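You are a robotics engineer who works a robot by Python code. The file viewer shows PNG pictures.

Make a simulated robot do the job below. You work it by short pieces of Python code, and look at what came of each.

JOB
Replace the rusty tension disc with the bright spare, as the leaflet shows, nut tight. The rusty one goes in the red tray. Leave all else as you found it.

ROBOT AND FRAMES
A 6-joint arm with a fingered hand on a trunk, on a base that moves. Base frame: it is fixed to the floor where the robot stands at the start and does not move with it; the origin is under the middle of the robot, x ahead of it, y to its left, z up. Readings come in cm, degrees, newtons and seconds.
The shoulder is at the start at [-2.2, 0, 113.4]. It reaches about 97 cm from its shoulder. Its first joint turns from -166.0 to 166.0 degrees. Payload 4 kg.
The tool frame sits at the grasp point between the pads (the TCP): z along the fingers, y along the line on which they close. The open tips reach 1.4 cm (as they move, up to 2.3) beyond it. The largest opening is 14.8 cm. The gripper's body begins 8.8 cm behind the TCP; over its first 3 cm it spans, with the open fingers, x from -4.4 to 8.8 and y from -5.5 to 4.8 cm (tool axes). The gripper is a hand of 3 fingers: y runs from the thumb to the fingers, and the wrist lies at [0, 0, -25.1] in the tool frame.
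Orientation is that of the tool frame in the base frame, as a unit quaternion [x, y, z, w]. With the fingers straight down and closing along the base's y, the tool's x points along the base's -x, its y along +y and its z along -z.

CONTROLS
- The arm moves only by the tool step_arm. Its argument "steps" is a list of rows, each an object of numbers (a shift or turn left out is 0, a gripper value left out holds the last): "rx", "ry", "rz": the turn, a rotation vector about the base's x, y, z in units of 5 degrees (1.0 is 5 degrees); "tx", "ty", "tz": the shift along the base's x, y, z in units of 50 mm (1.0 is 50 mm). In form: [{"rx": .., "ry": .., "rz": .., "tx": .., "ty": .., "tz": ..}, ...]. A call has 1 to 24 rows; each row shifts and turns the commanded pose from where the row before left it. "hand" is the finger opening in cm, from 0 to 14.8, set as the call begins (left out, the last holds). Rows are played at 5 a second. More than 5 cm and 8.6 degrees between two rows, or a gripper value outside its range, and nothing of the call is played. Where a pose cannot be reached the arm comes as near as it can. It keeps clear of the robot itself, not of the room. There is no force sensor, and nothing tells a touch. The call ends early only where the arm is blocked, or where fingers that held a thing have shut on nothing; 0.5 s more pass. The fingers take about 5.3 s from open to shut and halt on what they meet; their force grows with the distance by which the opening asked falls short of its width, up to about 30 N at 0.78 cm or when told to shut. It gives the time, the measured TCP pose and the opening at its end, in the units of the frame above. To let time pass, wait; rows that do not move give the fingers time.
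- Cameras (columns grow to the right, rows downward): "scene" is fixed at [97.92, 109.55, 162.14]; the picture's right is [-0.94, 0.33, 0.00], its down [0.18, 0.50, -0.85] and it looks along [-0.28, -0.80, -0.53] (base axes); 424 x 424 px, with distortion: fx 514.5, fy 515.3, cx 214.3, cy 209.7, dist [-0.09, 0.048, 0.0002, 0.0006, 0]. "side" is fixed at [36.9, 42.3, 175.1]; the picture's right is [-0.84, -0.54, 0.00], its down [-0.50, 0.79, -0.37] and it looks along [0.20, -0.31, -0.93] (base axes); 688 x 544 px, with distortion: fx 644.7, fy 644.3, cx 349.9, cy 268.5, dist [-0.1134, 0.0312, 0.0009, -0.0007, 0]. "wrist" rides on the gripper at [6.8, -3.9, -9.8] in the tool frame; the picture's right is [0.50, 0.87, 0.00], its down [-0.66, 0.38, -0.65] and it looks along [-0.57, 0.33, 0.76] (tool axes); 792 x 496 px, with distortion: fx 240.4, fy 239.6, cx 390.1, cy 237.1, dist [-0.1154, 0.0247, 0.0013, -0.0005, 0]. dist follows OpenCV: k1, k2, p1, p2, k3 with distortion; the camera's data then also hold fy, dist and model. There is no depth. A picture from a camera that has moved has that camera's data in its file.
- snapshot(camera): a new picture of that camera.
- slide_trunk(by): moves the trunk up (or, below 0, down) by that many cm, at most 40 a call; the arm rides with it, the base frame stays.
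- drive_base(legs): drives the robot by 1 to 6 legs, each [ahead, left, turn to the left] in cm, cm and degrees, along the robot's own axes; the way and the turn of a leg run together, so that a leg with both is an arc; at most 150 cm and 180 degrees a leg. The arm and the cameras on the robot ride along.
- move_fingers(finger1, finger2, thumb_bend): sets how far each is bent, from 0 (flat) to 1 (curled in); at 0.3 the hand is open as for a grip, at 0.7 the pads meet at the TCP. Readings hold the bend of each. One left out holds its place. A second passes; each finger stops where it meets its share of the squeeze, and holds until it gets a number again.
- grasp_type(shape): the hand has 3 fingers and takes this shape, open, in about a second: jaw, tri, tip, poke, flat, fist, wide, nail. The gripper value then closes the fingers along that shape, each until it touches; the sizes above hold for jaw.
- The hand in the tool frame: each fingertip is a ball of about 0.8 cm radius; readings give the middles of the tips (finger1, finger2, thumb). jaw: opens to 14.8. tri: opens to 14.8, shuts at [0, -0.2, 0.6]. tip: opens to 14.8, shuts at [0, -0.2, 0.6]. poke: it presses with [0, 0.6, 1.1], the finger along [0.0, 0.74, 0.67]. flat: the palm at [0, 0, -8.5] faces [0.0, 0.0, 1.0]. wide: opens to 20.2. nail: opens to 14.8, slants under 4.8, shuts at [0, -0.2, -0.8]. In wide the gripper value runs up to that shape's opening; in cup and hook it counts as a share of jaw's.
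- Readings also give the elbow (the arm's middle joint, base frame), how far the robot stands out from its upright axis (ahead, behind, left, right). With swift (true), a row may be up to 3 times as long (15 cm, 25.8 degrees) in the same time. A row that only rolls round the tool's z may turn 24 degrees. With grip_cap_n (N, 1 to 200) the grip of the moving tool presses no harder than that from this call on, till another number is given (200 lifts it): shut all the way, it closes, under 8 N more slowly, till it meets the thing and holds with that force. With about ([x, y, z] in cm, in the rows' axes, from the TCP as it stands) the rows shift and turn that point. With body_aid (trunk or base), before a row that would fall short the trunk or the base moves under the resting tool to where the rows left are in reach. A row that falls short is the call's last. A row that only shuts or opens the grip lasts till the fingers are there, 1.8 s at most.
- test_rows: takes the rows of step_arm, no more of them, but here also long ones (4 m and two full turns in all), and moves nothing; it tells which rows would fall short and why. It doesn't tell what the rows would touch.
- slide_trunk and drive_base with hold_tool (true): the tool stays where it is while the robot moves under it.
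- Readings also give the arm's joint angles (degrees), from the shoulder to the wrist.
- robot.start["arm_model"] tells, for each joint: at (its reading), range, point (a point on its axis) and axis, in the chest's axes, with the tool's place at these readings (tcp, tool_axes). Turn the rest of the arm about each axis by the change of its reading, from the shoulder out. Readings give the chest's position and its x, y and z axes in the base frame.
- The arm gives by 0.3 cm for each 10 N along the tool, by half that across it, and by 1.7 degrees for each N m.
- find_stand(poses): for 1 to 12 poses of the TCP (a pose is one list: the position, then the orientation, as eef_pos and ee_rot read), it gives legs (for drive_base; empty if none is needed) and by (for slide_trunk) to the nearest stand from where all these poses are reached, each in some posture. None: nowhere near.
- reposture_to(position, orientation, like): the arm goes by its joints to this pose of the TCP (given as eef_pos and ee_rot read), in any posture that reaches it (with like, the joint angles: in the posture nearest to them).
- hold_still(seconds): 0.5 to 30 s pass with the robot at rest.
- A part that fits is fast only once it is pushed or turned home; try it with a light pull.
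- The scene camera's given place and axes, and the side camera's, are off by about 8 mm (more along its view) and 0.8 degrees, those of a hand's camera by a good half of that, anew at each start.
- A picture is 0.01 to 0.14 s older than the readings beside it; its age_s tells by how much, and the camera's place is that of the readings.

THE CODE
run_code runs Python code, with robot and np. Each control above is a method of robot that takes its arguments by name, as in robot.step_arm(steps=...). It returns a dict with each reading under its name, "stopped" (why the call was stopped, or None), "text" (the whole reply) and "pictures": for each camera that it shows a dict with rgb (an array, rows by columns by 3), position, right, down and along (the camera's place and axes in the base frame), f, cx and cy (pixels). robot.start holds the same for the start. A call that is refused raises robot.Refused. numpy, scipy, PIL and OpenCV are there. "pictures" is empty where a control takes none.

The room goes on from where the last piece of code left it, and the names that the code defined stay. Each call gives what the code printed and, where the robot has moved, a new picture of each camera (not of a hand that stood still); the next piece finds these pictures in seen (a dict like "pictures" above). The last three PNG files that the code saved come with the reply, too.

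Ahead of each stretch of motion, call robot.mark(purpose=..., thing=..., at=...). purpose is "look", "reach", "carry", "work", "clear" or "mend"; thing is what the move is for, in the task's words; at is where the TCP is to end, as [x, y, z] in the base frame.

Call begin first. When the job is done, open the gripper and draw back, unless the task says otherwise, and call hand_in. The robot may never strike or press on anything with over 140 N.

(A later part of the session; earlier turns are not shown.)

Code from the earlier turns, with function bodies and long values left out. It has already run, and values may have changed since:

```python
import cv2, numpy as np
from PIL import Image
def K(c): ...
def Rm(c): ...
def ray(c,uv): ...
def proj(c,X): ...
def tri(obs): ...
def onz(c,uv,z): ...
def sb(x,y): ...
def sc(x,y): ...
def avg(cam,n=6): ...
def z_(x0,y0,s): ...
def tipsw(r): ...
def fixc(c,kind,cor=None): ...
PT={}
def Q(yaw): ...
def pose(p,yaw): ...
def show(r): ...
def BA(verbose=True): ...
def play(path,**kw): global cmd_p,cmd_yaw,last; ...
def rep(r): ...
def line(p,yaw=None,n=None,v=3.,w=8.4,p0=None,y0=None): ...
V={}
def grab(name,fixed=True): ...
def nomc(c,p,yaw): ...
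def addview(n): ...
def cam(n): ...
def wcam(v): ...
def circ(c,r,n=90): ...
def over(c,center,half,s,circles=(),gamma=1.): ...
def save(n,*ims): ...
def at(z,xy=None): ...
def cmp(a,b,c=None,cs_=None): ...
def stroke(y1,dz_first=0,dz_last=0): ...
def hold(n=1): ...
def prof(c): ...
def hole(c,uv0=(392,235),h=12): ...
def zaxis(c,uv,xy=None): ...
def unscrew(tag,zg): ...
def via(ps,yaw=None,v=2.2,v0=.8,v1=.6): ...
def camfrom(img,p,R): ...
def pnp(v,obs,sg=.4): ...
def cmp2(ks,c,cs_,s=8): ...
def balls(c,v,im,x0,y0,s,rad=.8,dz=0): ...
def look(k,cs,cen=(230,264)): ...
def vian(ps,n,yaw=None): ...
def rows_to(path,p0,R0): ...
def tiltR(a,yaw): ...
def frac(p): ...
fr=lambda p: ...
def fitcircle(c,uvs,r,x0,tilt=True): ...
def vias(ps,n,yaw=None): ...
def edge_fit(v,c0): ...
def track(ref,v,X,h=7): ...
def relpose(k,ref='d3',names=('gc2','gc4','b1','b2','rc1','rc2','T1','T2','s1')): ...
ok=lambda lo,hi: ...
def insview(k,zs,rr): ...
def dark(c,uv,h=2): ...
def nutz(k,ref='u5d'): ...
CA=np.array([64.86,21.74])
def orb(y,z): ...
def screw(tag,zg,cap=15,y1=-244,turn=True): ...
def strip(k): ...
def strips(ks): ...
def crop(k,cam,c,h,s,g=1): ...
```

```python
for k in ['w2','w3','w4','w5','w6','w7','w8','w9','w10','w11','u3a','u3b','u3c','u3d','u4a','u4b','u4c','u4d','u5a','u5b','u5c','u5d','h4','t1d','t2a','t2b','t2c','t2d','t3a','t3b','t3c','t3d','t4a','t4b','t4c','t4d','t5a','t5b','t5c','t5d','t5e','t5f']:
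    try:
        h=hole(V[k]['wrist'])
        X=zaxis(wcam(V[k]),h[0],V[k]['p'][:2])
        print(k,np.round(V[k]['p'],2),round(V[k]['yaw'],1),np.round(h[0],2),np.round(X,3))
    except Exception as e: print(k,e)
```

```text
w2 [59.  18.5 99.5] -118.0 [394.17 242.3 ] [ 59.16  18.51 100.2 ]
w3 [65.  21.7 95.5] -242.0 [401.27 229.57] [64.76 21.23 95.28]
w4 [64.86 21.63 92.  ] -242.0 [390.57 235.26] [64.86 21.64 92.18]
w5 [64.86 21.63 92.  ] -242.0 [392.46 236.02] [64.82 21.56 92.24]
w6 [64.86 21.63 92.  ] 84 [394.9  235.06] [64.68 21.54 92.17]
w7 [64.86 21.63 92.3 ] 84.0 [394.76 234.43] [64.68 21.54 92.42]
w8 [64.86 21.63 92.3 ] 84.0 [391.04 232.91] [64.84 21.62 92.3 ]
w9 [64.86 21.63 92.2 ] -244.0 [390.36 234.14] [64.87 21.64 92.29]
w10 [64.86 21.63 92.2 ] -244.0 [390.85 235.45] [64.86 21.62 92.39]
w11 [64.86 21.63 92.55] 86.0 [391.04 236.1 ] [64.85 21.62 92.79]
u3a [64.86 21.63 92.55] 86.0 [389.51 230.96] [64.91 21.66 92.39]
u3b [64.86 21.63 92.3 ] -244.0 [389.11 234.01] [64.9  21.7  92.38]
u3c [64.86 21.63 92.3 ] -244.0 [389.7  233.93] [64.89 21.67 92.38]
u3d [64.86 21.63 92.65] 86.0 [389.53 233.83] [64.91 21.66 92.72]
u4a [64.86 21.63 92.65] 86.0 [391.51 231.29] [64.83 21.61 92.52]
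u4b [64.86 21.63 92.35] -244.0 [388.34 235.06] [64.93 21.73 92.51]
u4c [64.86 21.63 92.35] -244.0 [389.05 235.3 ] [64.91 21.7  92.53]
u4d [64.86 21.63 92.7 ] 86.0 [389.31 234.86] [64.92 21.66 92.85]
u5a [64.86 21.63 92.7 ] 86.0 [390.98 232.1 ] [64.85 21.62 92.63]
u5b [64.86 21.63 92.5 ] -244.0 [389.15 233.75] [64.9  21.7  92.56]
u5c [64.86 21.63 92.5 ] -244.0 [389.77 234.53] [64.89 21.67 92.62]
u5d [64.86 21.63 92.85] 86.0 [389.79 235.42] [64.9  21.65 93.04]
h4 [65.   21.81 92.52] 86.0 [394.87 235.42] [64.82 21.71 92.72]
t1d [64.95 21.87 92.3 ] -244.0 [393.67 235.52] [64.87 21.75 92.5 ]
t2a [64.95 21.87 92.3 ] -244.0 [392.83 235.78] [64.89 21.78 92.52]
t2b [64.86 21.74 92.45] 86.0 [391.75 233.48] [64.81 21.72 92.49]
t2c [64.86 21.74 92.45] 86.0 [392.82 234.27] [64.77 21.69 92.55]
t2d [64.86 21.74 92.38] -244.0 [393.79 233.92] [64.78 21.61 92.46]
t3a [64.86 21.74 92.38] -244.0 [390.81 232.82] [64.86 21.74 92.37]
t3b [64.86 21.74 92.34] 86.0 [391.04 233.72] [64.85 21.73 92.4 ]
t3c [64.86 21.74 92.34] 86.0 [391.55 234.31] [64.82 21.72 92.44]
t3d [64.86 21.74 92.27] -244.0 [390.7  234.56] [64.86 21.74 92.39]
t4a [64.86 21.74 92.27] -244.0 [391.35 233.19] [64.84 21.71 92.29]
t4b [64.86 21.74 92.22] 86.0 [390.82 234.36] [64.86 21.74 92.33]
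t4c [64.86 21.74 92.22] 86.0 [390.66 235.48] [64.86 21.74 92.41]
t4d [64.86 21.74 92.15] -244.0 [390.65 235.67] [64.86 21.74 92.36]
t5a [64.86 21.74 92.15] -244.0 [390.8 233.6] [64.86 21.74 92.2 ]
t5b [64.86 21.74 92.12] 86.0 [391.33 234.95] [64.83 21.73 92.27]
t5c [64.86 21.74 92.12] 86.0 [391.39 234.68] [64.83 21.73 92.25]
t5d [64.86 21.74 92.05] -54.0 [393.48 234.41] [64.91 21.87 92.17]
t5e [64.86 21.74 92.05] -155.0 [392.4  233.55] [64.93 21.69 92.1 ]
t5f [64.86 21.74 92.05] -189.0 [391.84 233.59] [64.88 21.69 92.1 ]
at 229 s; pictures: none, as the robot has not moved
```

```python
robot.mark(purpose='work',thing='nut',at=[64.86,21.74,92.05])
play(stroke(-244)); grab('t5g')
print(prof(V['t5g']['scene']).round())
strips(['t5c','t5d','t5e','t5f','t5g'])
Image.fromarray(np.hstack([crop(k,'wrist',(393,222),30,7,.5) for k in ['t5e','t5f','t5g']])).save('b.png')
for k in ['w4','w5','t5a','t5g']:
    h=hole(V[k]['wrist']); print(k,h[0].round(2),zaxis(wcam(V[k]),h[0],np.array(CA)).round(3))
```

```text
t 230.4 cmd [64.86 21.74 92.05] -244.0 err [-0.01  0.06  0.03] [ 0.35 -0.09 -0.42] gap 1.82 tips [[1.38, 0.85, 0.53], [-1.42, 0.7, 0.58], [-0.03, -1.66, 0.54]] j [3.9, 38.6, 0.0, 84.9, 1.1, 49.3, 164.3] 
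[ 75.  80.  63.  23.  17.   9.  25.  25.  27.  31.  33.  29.  23.  79. 109. 112. 107.]
w4 [390.57 235.26] [64.81 21.67 92.11]
w5 [392.46 236.02] [64.77 21.59 92.17]
t5a [390.8 233.6] [64.86 21.74 92.2 ]
t5g [391.61 234.06] [64.84 21.7  92.14]
at 230 s; pictures: scene, wrist, side, a.png, b.png
```

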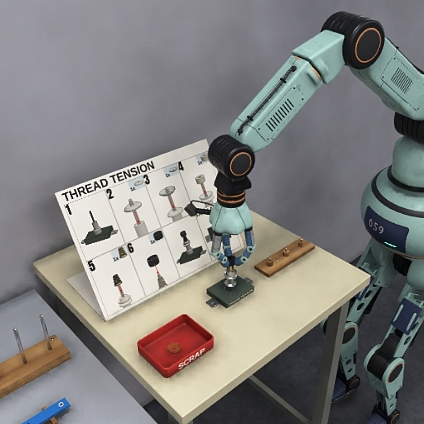

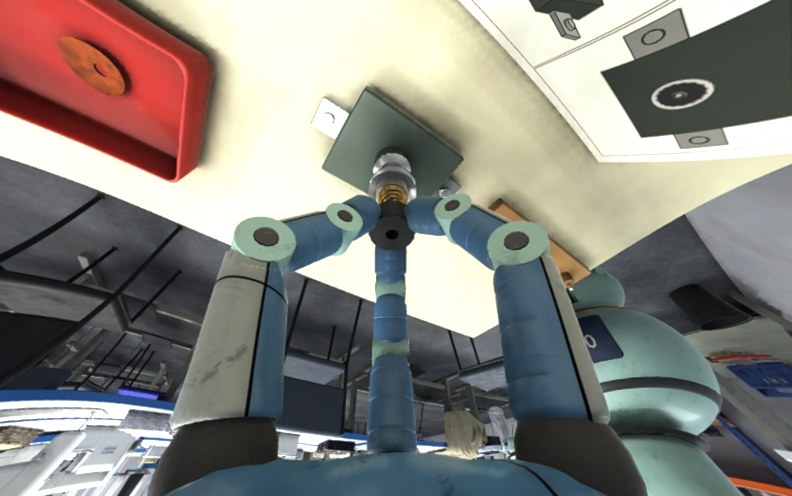

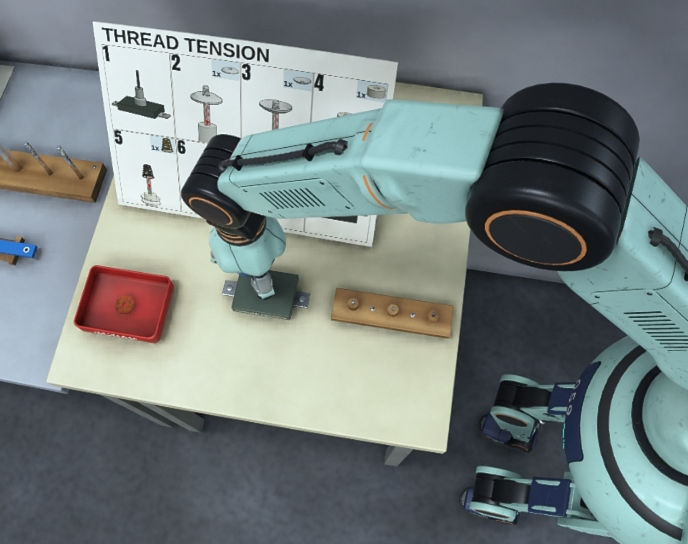

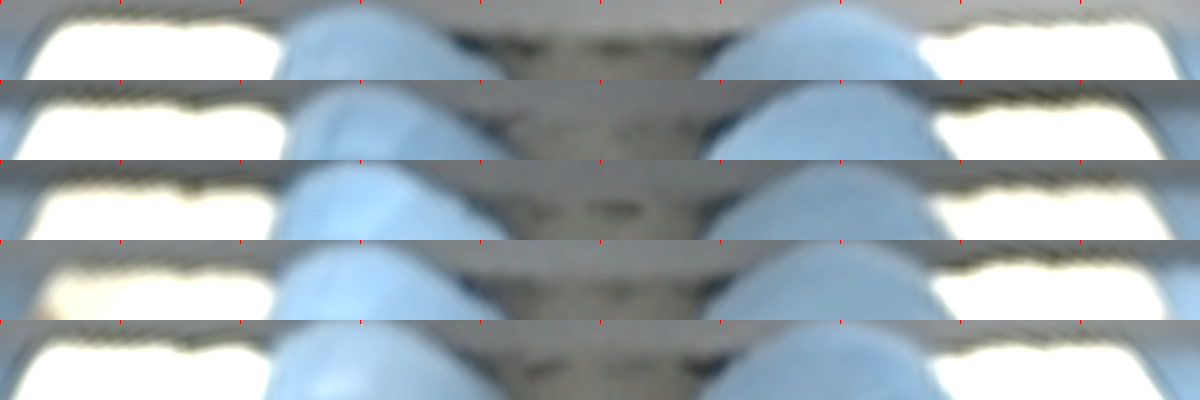

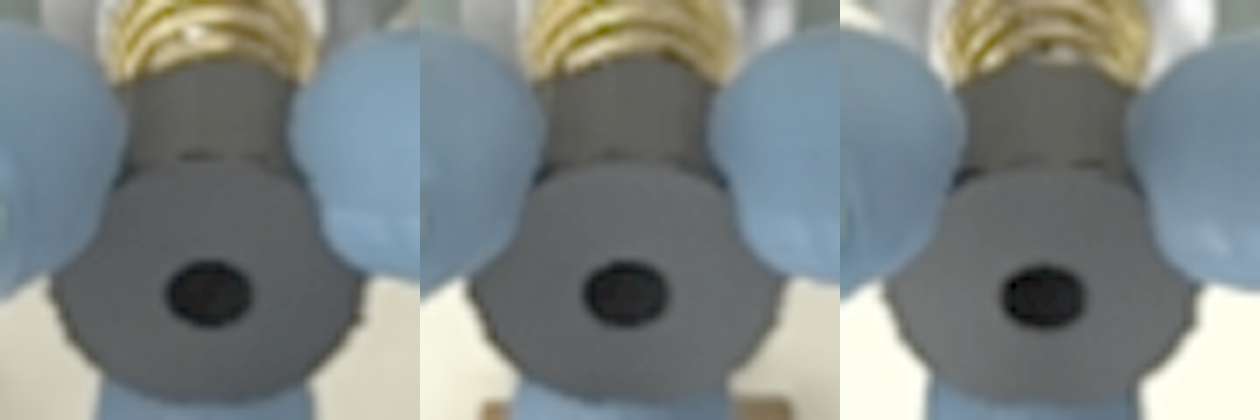

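```python
robot.mark(purpose='work',thing='nut',at=[64.86,21.74,92.05])
play(hold(),hand=3.0); grab('t6a')
print(prof(V['t6a']['scene']).round()); print(prof(V['t5a']['scene']).round()); print(prof(V['w4']['scene']).round())
for k in ['w4','t3a','t4a','t5a','t6a']:
    h=hole(V[k]['wrist']); print(k,h[0].round(2),zaxis(wcam(V[k]),h[0],np.array(CA)).round(3)); nutz(k)
strips(['w4','t5a','t5b','t5c','t5g','t6a'])
Image.fromarray(np.hstack([crop(k,'wrist',(393,212),45,5,.5) for k in ['w4','t5b','t6a']])).save('b.png')
```

```text
t 231.7 cmd [64.86 21.74 92.05] -244.0 err [-0.11  0.    0.23] [ 0.13 -0.22  0.15] gap 2.84 tips [[1.89, 1.09, 0.69], [-1.9, 1.14, 0.59], [-0.03, -2.25, 0.57]] j [3.9, 38.5, 0.0, 85.0, 0.9, 49.3, 164.0] 
[ 81.  71.  40.  26.  18.   9.  27.  29.  28.  27.  28.  26.  22.  74. 103. 112. 116.]
[ 90.  78.  20.  26.  14.  16.  30.  29.  27.  26.  27.  24.  21. 118. 106. 120. 107.]
[ 98.  78.  26.  27.  16.  12.  29.  30.  29.  30.  29.  28.  23.  81.  96.  96. 102.]
w4 [390.57 235.26] [64.81 21.67 92.11]
['gc2', 'gc4', 'rc1', 'T1']
dp,drot [-0.02 -0.03 -0.07 -0.01  0.11 -1.49] sd [0.04 0.06 0.09 0.36 0.18 0.12] res [ 0.16 -0.18 -0.04  2.88 -0.34 -2.21  0.16  0.14]
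w4 hole [390.57 235.26] nut top [64.86 21.59 92.14] [ 98.  78.  26.  27.  16.  12.  29.  30.  29.  30.  29.  28.  23.  81.  96.  96. 102.]
t3a [390.81 232.82] [64.86 21.74 92.37]
['gc2', 'gc4', 'b1', 'T1', 'T2']
dp,drot [-0.19 -0.04  0.07 -0.11 -0.25 -0.57] sd [0.05 0.06 0.09 0.26 0.13 0.1 ] res [ 1.37 -4.01  0.12  1.05 -2.25 -0.04 -2.65 -0.05  0.03  0.26]
t3a hole [390.81 232.82] nut top [64.85 21.57 92.71] [ 70.  40.  25.  21.  10.  27.  30.  28.  28.  28.  27.  22.  50. 121. 106. 120. 107.]
t4a [391.35 233.19] [64.84 21.71 92.29]
['gc2', 'gc4', 'T1']
dp,drot [ 0.06 -0.08  0.06 -0.27  0.05 -1.56] sd [0.06 0.08 0.09 0.46 0.18 0.11] res [ 0.03 -0.61 -0.08  2.43  0.08 -0.03]
t4a hole [391.35 233.19] nut top [64.89 21.64 92.34] [ 83.  65.  24.  25.   8.  21.  32.  30.  26.  26.  26.  21.  45. 126. 105. 120. 107.]
t5a [390.8 233.6] [64.86 21.74 92.2 ]
['gc2', 'gc4', 'T1']
dp,drot [ 0.03 -0.09  0.04 -0.37 -0.17 -1.6 ] sd [0.05 0.09 0.08 0.54 0.19 0.11] res [ 0.03 -0.51 -0.06  2.11  0.06 -0.1 ]
t5a hole [390.8 233.6] nut top [64.89 21.64 92.24] [ 90.  78.  20.  26.  14.  16.  30.  29.  27.  26.  27.  24.  21. 118. 106. 120. 107.]
t6a [389.38 232.99] [64.9  21.8  92.05]
['gc2', 'gc4', 'b1', 'T1']
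dp,drot [-0.19 -0.09  0.29 -0.02 -0.58 -1.24] sd [0.06 0.07 0.19 0.37 0.29 0.13] res [ 0.84 -3.3   0.07  0.26 -1.83  0.89 -0.04 -0.13]
t6a hole [389.38 232.99] nut top [64.86 21.59 92.57] [ 81.  71.  40.  26.  18.   9.  27.  29.  28.  27.  28.  26.  22.  74. 103. 112. 116.]
at 232 s; pictures: scene, wrist, side, a.png, b.png
```

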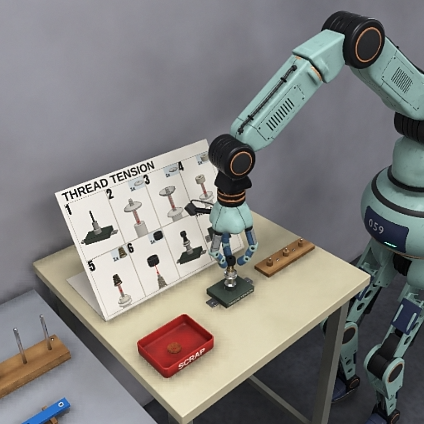

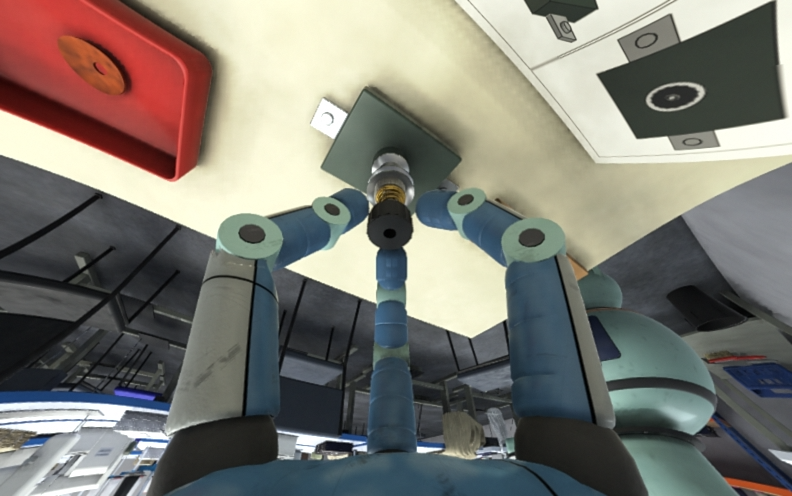

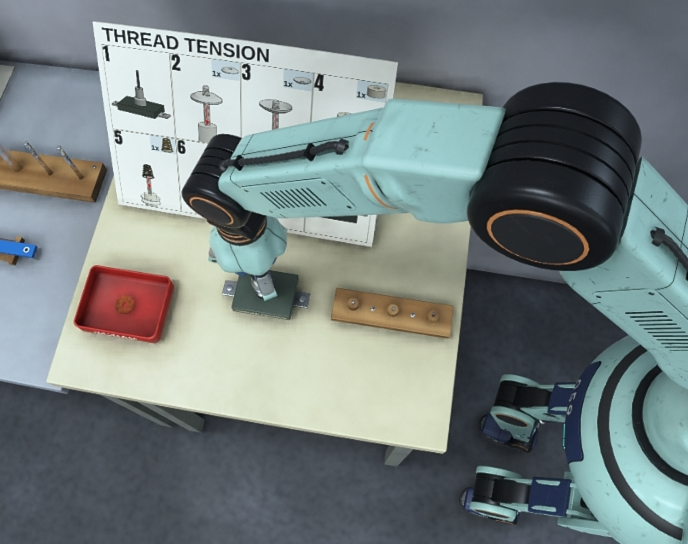

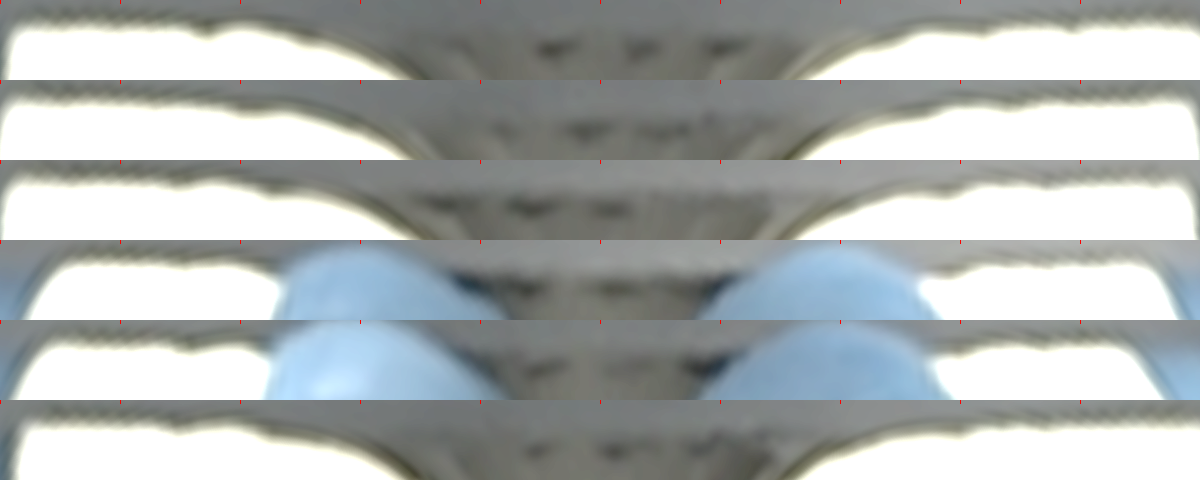

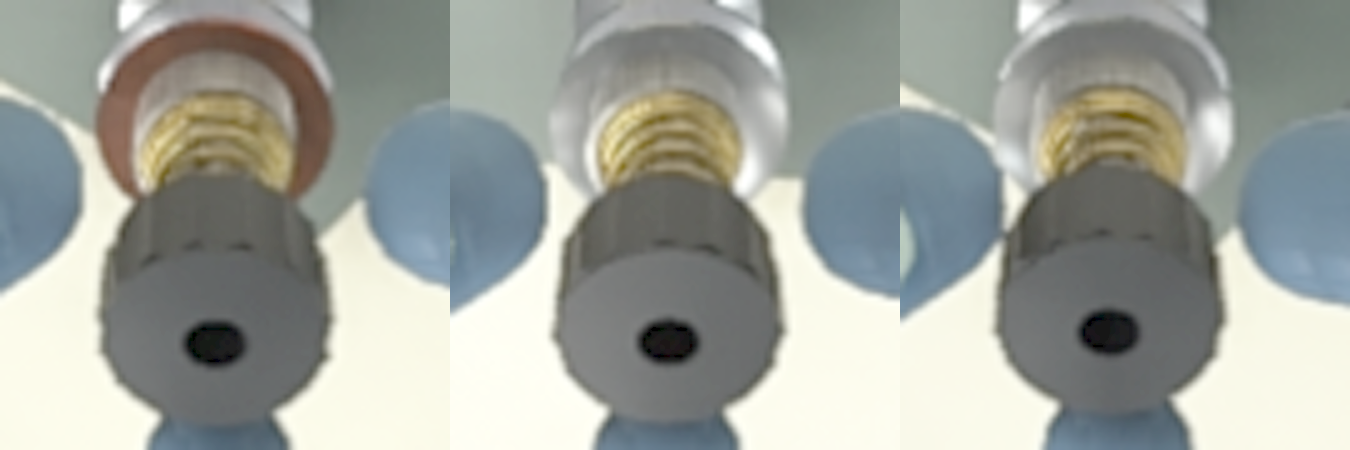

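```python
robot.mark(purpose='work',thing='nut',at=[64.86,21.74,91.95])
play([(at(91.98,CA),y) for _,y in stroke(-54)]); grab('t6b')
play(hold(),hand=0,grip_cap_n=20); grab('t6c')
play(stroke(-184,dz_first=-.04)); grab('t6d')
strips(['t6a','t6b','t6c','t6d'])
for k in ['t5d','t6b','t6c','t5f','t6d']:
    h=hole(V[k]['wrist']); print(k,h[0].round(2),zaxis(wcam(V[k]),h[0],np.array(CA)).round(3),prof(V[k]['scene']).round())
Image.fromarray(np.hstack([crop(k,'wrist',(393,212),45,5,.5) for k in ['t6b','t6c','t6d']])).save('b.png')
```

```text
t 234.2 cmd [64.86 21.74 91.98] -54.0 err [-0.03 -0.02  0.1 ] [-0.15 -0.05  0.15] gap 2.96 tips [[1.97, 1.17, 0.62], [-1.9, 1.14, 0.59], [0.07, -2.27, 0.64]] j [3.7, 38.7, 0.0, 84.7, 0.3, 49.5, -25.5] 
t 235.3 cmd [64.86 21.74 91.98] -54.0 err [-0.11 -0.13  0.  ] [-0.21 -0.15 -0.1 ] gap 1.8 tips [[1.55, 0.88, 0.53], [-1.31, 0.77, 0.45], [0.04, -1.49, 0.43]] j [3.8, 38.8, 0.0, 84.7, 0.3, 49.4, -25.3] 
t 237.2 cmd [64.86 21.74 91.94] -184.0 err [-0.19  0.13 -0.05] [ 0.12  0.11 -0.01] gap 1.77 tips [[1.72, 0.72, 0.49], [-1.09, 0.93, 0.48], [0.04, -1.49, 0.43]] j [3.7, 38.7, 0.0, 85.0, 0.8, 49.3, 104.4] 
t5d [393.48 234.41] [64.91 21.87 92.17] [144. 136.  28.  15.  13.  11.  22.  22.  37.  55.  61.  60.  44.  98. 110. 126. 122.]
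t6b [394.29 233.86] [64.93 21.9  92.06] [189. 180.  85.  14.  16.   9.  28.  30.  25.  20.  23.  33.  38.  56.  71. 105. 118.]
t6c [395.51 234.96] [64.95 21.96 92.14] [136. 123.  55.  14.  14.   9.  24.  24.  30.  52.  63.  65.  58.  54.  73. 113. 123.]
t5f [391.84 233.59] [64.88 21.69 92.1 ] [163. 159. 102.  62.  83. 101. 105.  90.  88. 101. 114.  90.  59.  49.  46.  95. 119.]
t6d [395.86 232.65] [64.98 21.52 91.93] [186. 170.  83.  10.  33.  66.  78.  53.  41.  64.  78.  67.  48.  57.  89. 106. 109.]
at 237 s; pictures: scene, wrist, side, a.png, b.png
```

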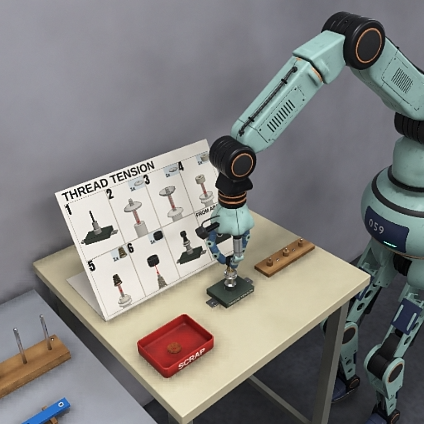

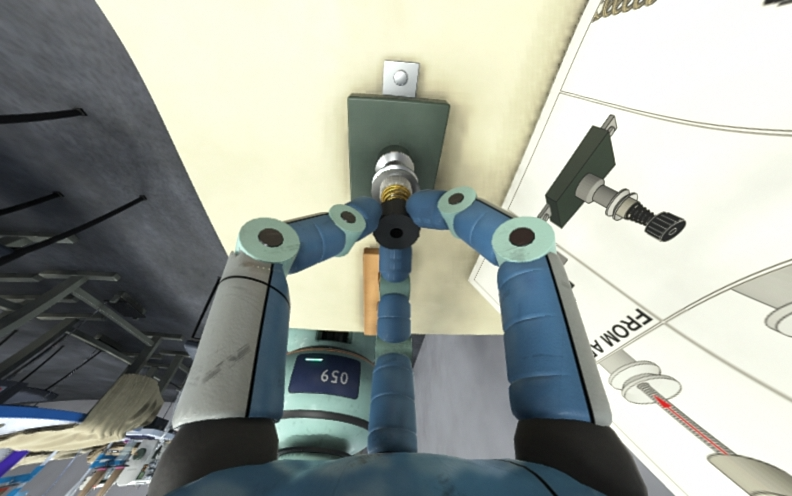

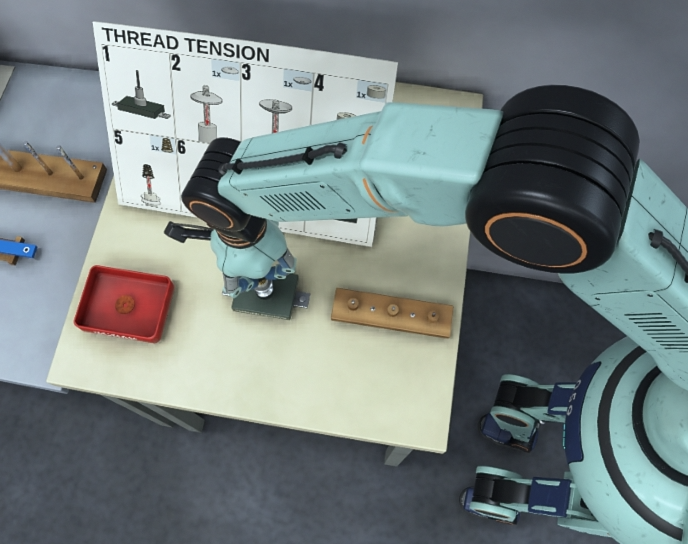

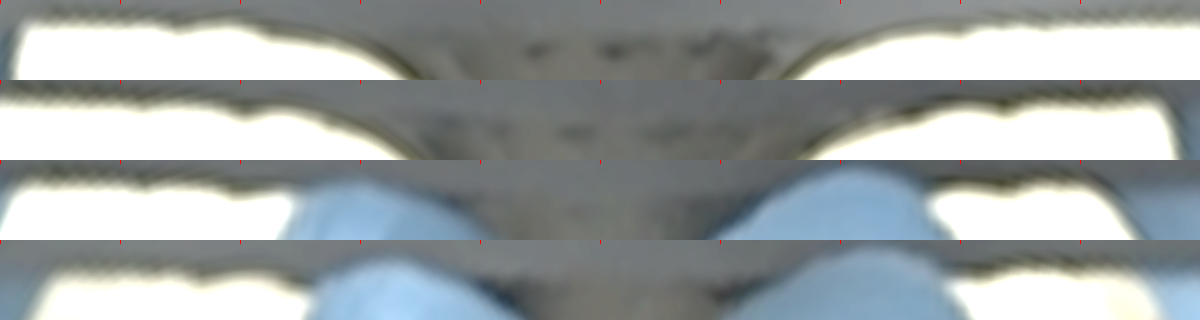

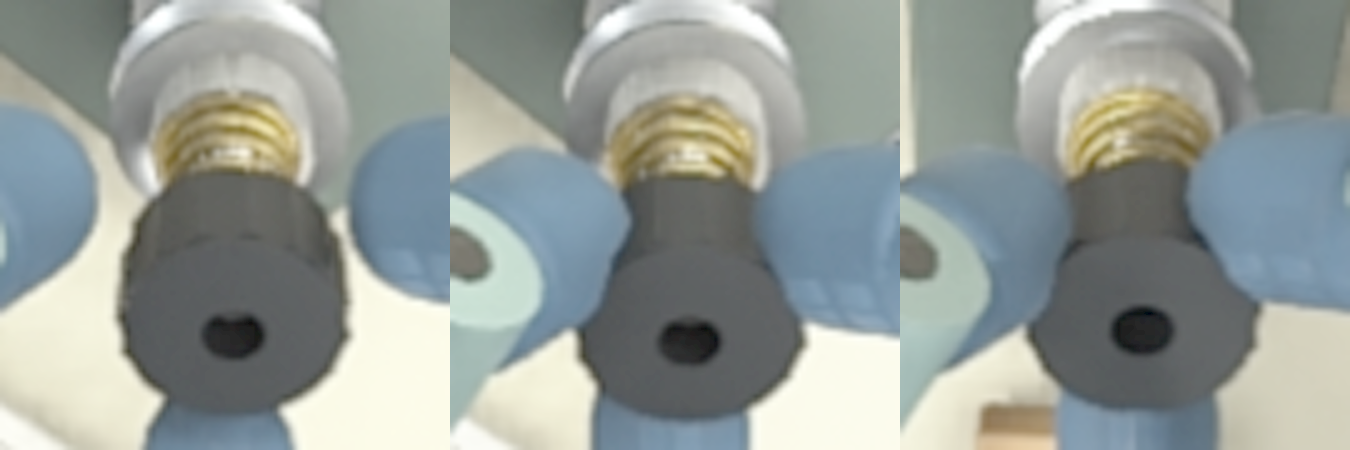

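```python
play(stroke(-214)); grab('t6e')
play(stroke(-244)); grab('t6f')
strips(['t6c','t6d','t6e','t6f','t5g','t6a'])
for k in ['t6d','t6e','t6f','t5g']:
    h=hole(V[k]['wrist']); print(k,h[0].round(2),zaxis(wcam(V[k]),h[0],np.array(CA)).round(3),prof(V[k]['scene']).round())
Image.fromarray(np.hstack([crop(k,'wrist',(393,222),30,7,.5) for k in ['t6d','t6e','t6f']])).save('b.png')
```

```text
t 238.2 cmd [64.86 21.74 91.94] -214.0 err [-0.12  0.26  0.05] [ 0.22 -0.07  0.03] gap 1.76 tips [[1.72, 0.72, 0.49], [-1.21, 0.87, 0.5], [0.04, -1.49, 0.43]] j [3.7, 38.7, 0.0, 85.0, 1.1, 49.1, 134.1] 
t 239.3 cmd [64.86 21.74 91.94] -244.0 err [ 0.16 -0.03  0.08] [ 0.64 -0.27  0.15] gap 1.72 tips [[1.4, 0.5, 0.45], [-1.38, 0.93, 0.5], [0.04, -1.49, 0.43]] j [3.9, 38.9, 0.0, 84.6, 1.3, 49.1, 163.8] 
t6d [395.86 232.65] [64.98 21.52 91.93] [186. 170.  83.  10.  33.  66.  78.  53.  41.  64.  78.  67.  48.  57.  89. 106. 109.]
t6e [396.55 233.19] [64.86 21.45 91.97] [128. 137. 132. 122. 112. 119. 116. 127.  98.  99. 113. 124.  97.  71.  66.  63.  61.]
t6f [394.25 237.72] [64.77 21.59 92.31] [128. 102.  53.  21.  20.   7.  25.  28.  27.  29.  32.  31.  23.  59. 110.  95.  88.]
t5g [391.61 234.06] [64.84 21.7  92.14] [ 75.  80.  63.  23.  17.   9.  25.  25.  27.  31.  33.  29.  23.  79. 109. 112. 107.]
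at 239 s; pictures: scene, wrist, side, a.png, b.png
```

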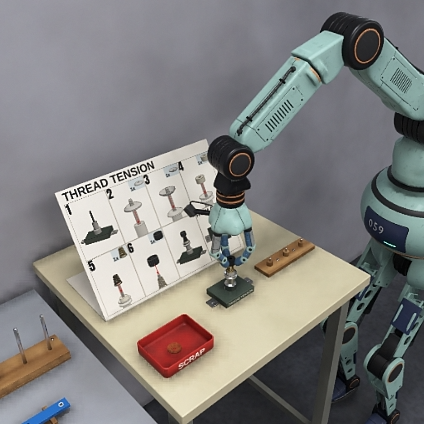

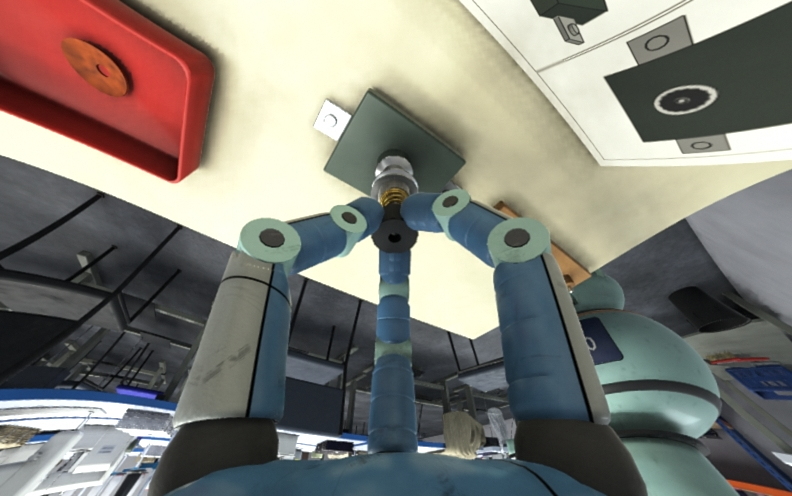

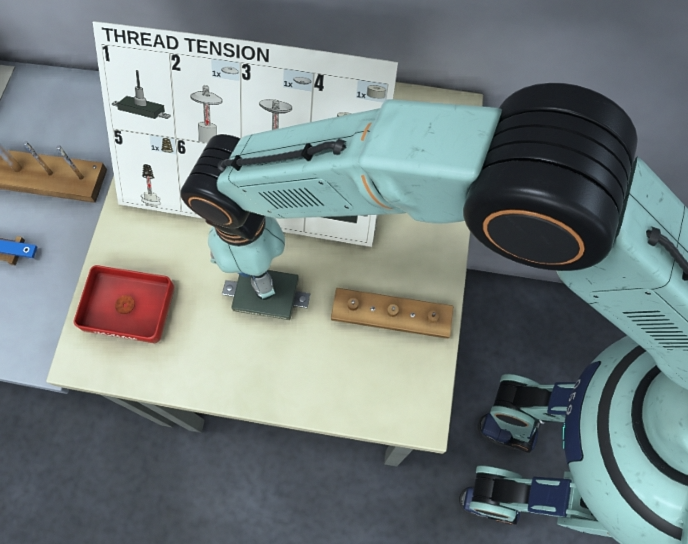

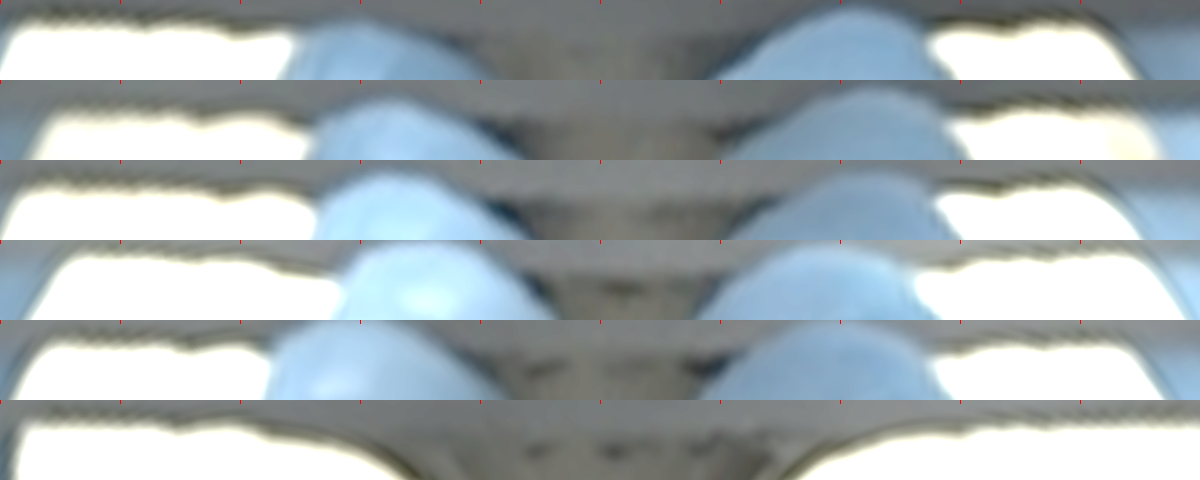

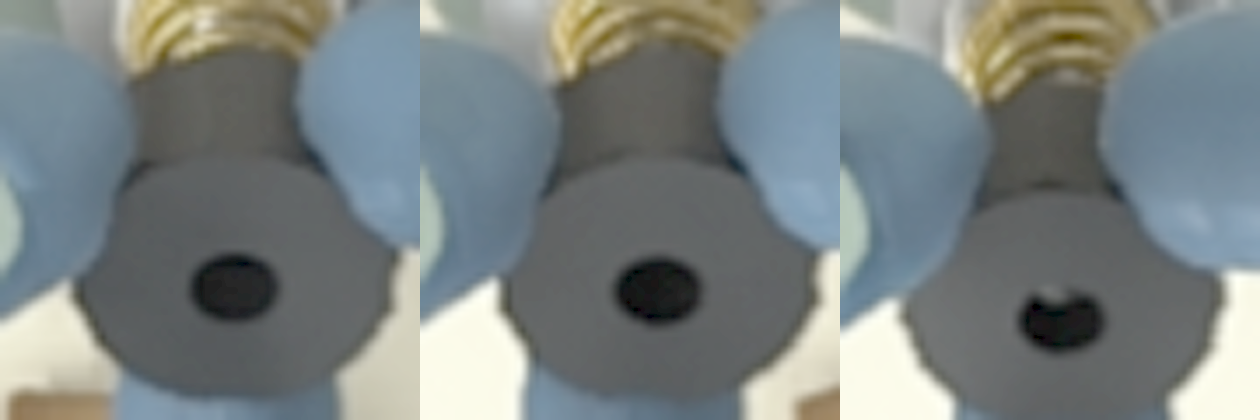

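```python
play(hold(),hand=3.2); grab('t7a')
for k in ['w4','t4a','t5a','t6a','t7a']:
    h=hole(V[k]['wrist']); print(k,h[0].round(2),zaxis(wcam(V[k]),h[0],np.array(CA)).round(3),prof(V[k]['scene']).round())
strips(['w4','t6a','t6b','t6f','t7a'])
Image.fromarray(np.hstack([crop(k,'wrist',(391,202),55,4,.5) for k in ['w4','t6a','t7a']])).save('b.png')
Image.fromarray(np.hstack([crop(k,'scene',(230,266),20,8,.7) for k in ['w4','t5a','t6a','t7a']])).save('c.png')
```

```text
t 240.5 cmd [64.86 21.74 91.94] -244.0 err [-0.07 -0.01 -0.04] [ 0.41  0.01 -0.01] gap 3.25 tips [[2.1, 1.26, 0.63], [-2.06, 1.13, 0.67], [0.05, -2.42, 0.61]] j [4.0, 38.7, 0.0, 84.9, 1.1, 49.1, 164.0] 
w4 [390.57 235.26] [64.81 21.67 92.11] [ 98.  78.  26.  27.  16.  12.  29.  30.  29.  30.  29.  28.  23.  81.  96.  96. 102.]
t4a [391.35 233.19] [64.84 21.71 92.29] [ 83.  65.  24.  25.   8.  21.  32.  30.  26.  26.  26.  21.  45. 126. 105. 120. 107.]
t5a [390.8 233.6] [64.86 21.74 92.2 ] [ 90.  78.  20.  26.  14.  16.  30.  29.  27.  26.  27.  24.  21. 118. 106. 120. 107.]
t6a [389.38 232.99] [64.9  21.8  92.05] [ 81.  71.  40.  26.  18.   9.  27.  29.  28.  27.  28.  26.  22.  74. 103. 112. 116.]
t7a [390.37 235.97] [64.87 21.75 92.17] [ 97.  78.  40.  26.  20.   6.  26.  29.  29.  27.  27.  26.  21.  61. 108.  81.  97.]
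at 240 s; pictures: scene, wrist, side, a.png, b.png, c.png
```

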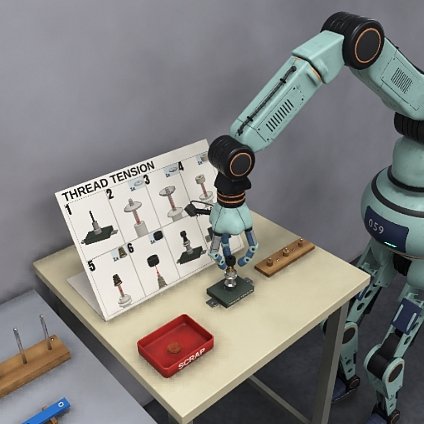

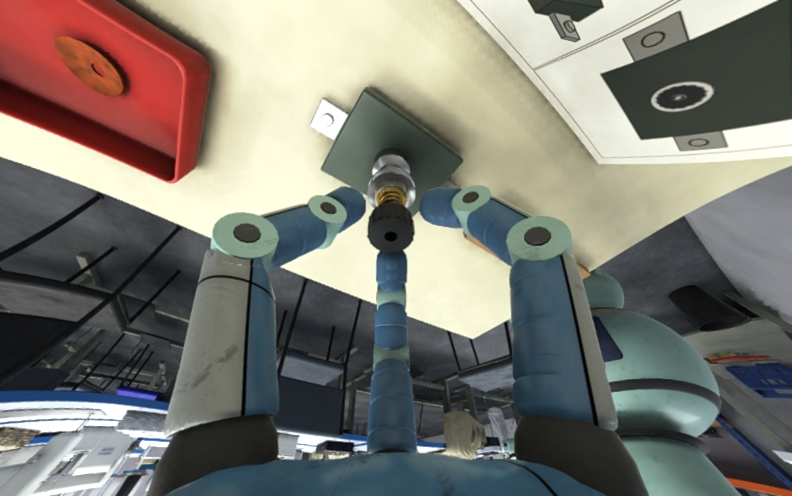

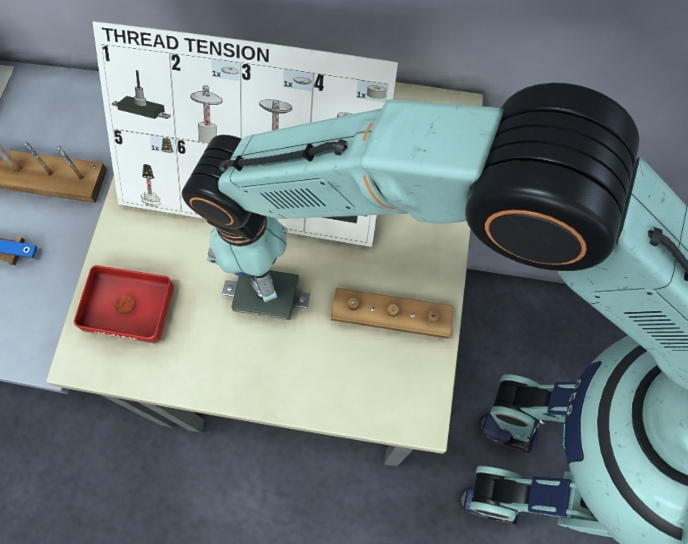

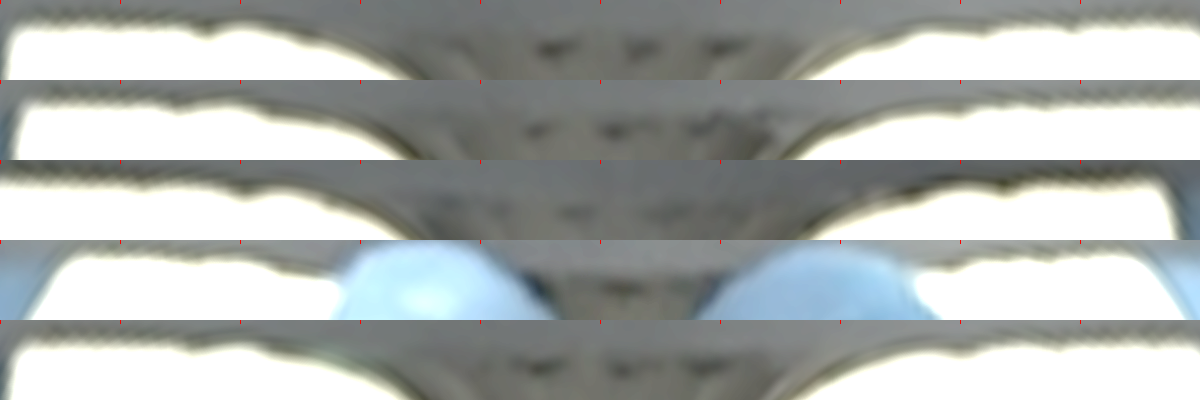

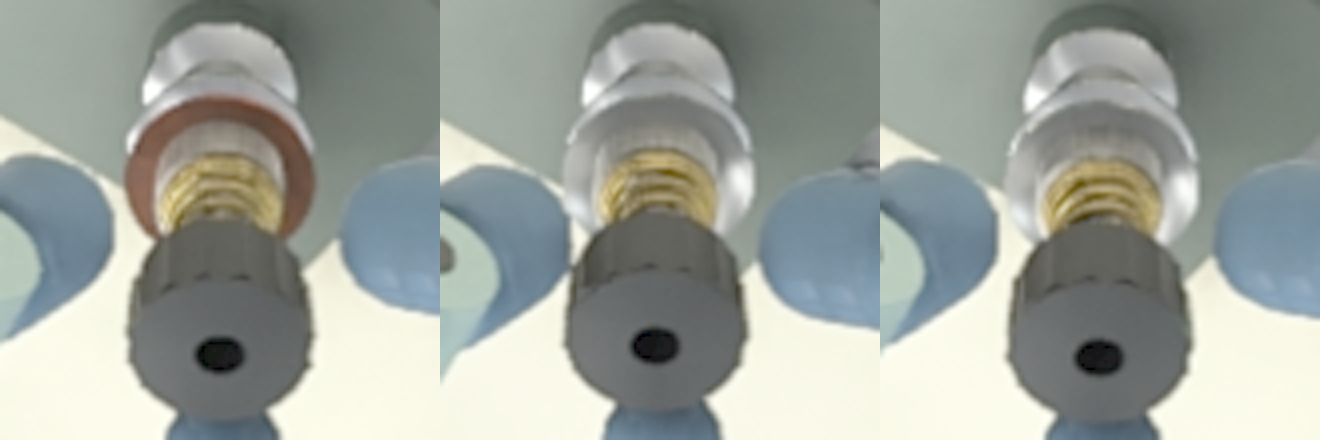

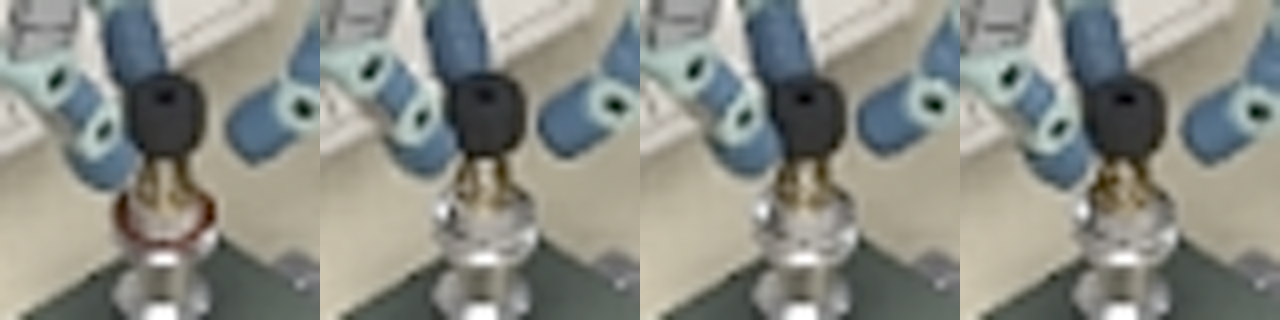

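```python
print({k:np.round(v,2) for k,v in PT.items()})
for k in ['w4','t3a','t4a','t5a','t5g','t6a','t6f','t7a']:
    cc,xx=relpose(k,ref='w4',names=('gc1','gc2','gc3','gc4','b1','b2','rc1','rc2','T1','T2') if 'gc1' in PT and 'gc3' in PT else ('gc2','gc4','b1','b2','rc1','rc2','T1','T2'))
    uv=hole(V[k]['wrist'])[0]; print(k,zaxis(cc,uv,np.array([64.86,21.63])).round(3))
Image.fromarray(np.vstack([np.hstack([crop(k,'wrist',(393,192),24,6,.8) for k in ks]) for ks in (['t5d','t5f','t5a','t5g','t6a'],['t6c','t6d','t6e','t6f','t7a'])])).save('b.png')
Image.fromarray(np.vstack([np.hstack([crop(k,'scene',(230,270),16,9,.7) for k in ks]) for ks in (['t5a','t5d','t5e','t5g','t6a'],['t6c','t6d','t6e','t6f','t7a'])])).save('c.png')
```

```text
{'L1': array([ 99.56,   8.09, 108.48]), 'L2': array([ 60.8 ,  -7.44, 108.47]), 'L3': array([55.21,  6.43, 82.46]), 'L4': array([94.04, 21.91, 82.45]), 'T1': array([30.02, 27.43, 81.77]), 'T2': array([84.97, 50.67, 81.8 ]), 'T3': array([108.7 ,  -6.5 ,  81.79]), 'T4': array([ 53.98, -29.28,  81.79]), 'b1': array([70.11, 23.88, 82.4 ]), 'b2': array([59.61, 19.45, 82.42]), 'gc1': array([67.63, 26.5 , 83.43]), 'gc2': array([70.25, 20.18, 83.42]), 'gc3': array([59.46, 23.03, 83.42]), 'nut': array([64.85, 21.65, 92.11]), 'p1': array([52.49, 16.5 , 84.98]), 'p2': array([46.93, 14.11, 85.03]), 'p3': array([41.41, 11.79, 85.03]), 'rc1': array([54.21, 19.81, 83.01]), 'rc2': array([56.07, 15.34, 83.  ]), 'rc3': array([37.8 , 12.88, 83.01]), 's1': array([49.67, 15.26, 83.2 ]), 's2': array([44.15, 12.96, 83.2 ]), 'f1_0': array([ 30.88,  -5.48, 104.42]), 'f2_0': array([ 45.15,  -5.48, 104.38]), 'th_0': array([ 37.98, -17.83, 104.32]), 'f1_1': array([ 40.98,  13.73, 104.55]), 'f2_1': array([ 54.79,  17.32, 104.51]), 'th_1': array([ 50.96,   3.57, 104.45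]), 'gc4': array([62.09, 16.78, 83.43])}
['gc1', 'gc2', 'gc3', 'gc4', 'b1', 'b2', 'rc1', 'rc2', 'T1', 'T2']
dp,drot [-0.01 -0.04  0.02  0.23 -0.08 -0.02] sd [0.02 0.02 0.03 0.12 0.1  0.04] res [ 0.08 -0.13 -0.08  0.06 -0.04 -0.07 -0.06  0.07  0.09 -0.02 -0.   -0.11  0.    0.04  0.05  0.12  0.09  0.01 -0.03  0.05]
w4 [64.84 21.6  92.18]
['gc1', 'gc2', 'gc3', 'gc4', 'b1', 'T1']
dp,drot [-0.01 -0.13 -0.01 -0.08 -0.3   0.11] sd [0.03 0.06 0.05 0.34 0.15 0.12] res [-0.03  0.3  -0.35  0.08  1.51 -1.51  0.16  0.01  0.03 -0.07 -0.35  0.08]
t3a [64.84 21.61 92.36]
['gc1', 'gc2', 'gc3', 'gc4', 'b1', 'T1']
dp,drot [ 0.09 -0.1   0.06  0.05 -0.08  0.08] sd [0.03 0.06 0.06 0.33 0.16 0.14] res [-0.05  0.51 -0.39  0.03  1.82 -1.26  0.26 -0.04 -0.01 -0.07 -0.46  0.19]
t4a [64.87 21.65 92.27]
['gc1', 'gc2', 'gc3', 'gc4', 'b1', 'T1']
dp,drot [ 0.05 -0.13  0.04  0.02 -0.34  0.04] sd [0.03 0.06 0.06 0.33 0.16 0.14] res [-0.08  0.49 -0.28  0.03  1.98 -1.52  0.25 -0.04 -0.02 -0.04 -0.5   0.12]
t5a [64.87 21.64 92.17]
['gc1', 'gc2', 'gc4', 'b1', 'T1']
dp,drot [ 0.06 -0.04  0.01  0.04 -0.16 -0.19] sd [0.03 0.06 0.06 0.32 0.14 0.12] res [ 0.07  0.24 -0.22  0.1   0.23 -0.27  0.07 -0.15 -0.28  0.05]
t5g [64.88 21.66 92.13]
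['gc1', 'gc2', 'gc3', 'gc4', 'b1', 'T1']
dp,drot [ 0.01 -0.16  0.05 -0.04 -0.23  0.16] sd [0.03 0.06 0.06 0.33 0.16 0.13] res [-0.08  0.41 -0.36  0.04  2.53 -1.75  0.28  0.01 -0.   -0.05 -0.36  0.11]
t6a [64.88 21.66 92.06]
['gc1', 'gc2', 'gc4', 'b1', 'T1']
dp,drot [ 0.24  0.   -0.    0.08 -0.33  0.16] sd [0.03 0.06 0.05 0.32 0.14 0.1 ] res [ 0.18  0.25 -0.27  0.    0.13 -0.19  0.02 -0.11 -0.16  0.02]
t6f [64.89 21.67 92.14]
['gc1', 'gc2', 'gc3', 'gc4', 'b1', 'b2', 'rc2', 'T1']
dp,drot [ 0.08 -0.17  0.02 -0.04 -0.17  0.48] sd [0.03 0.06 0.06 0.34 0.18 0.22] res [-0.41  0.1  -0.11  0.42  1.55 -1.64 -0.51  0.43 -0.07 -0.09  1.89 -0.1   1.93 -1.4  -2.55  0.24]
t7a [64.87 21.64 92.08]
at 240 s; pictures: b.png, c.png
```

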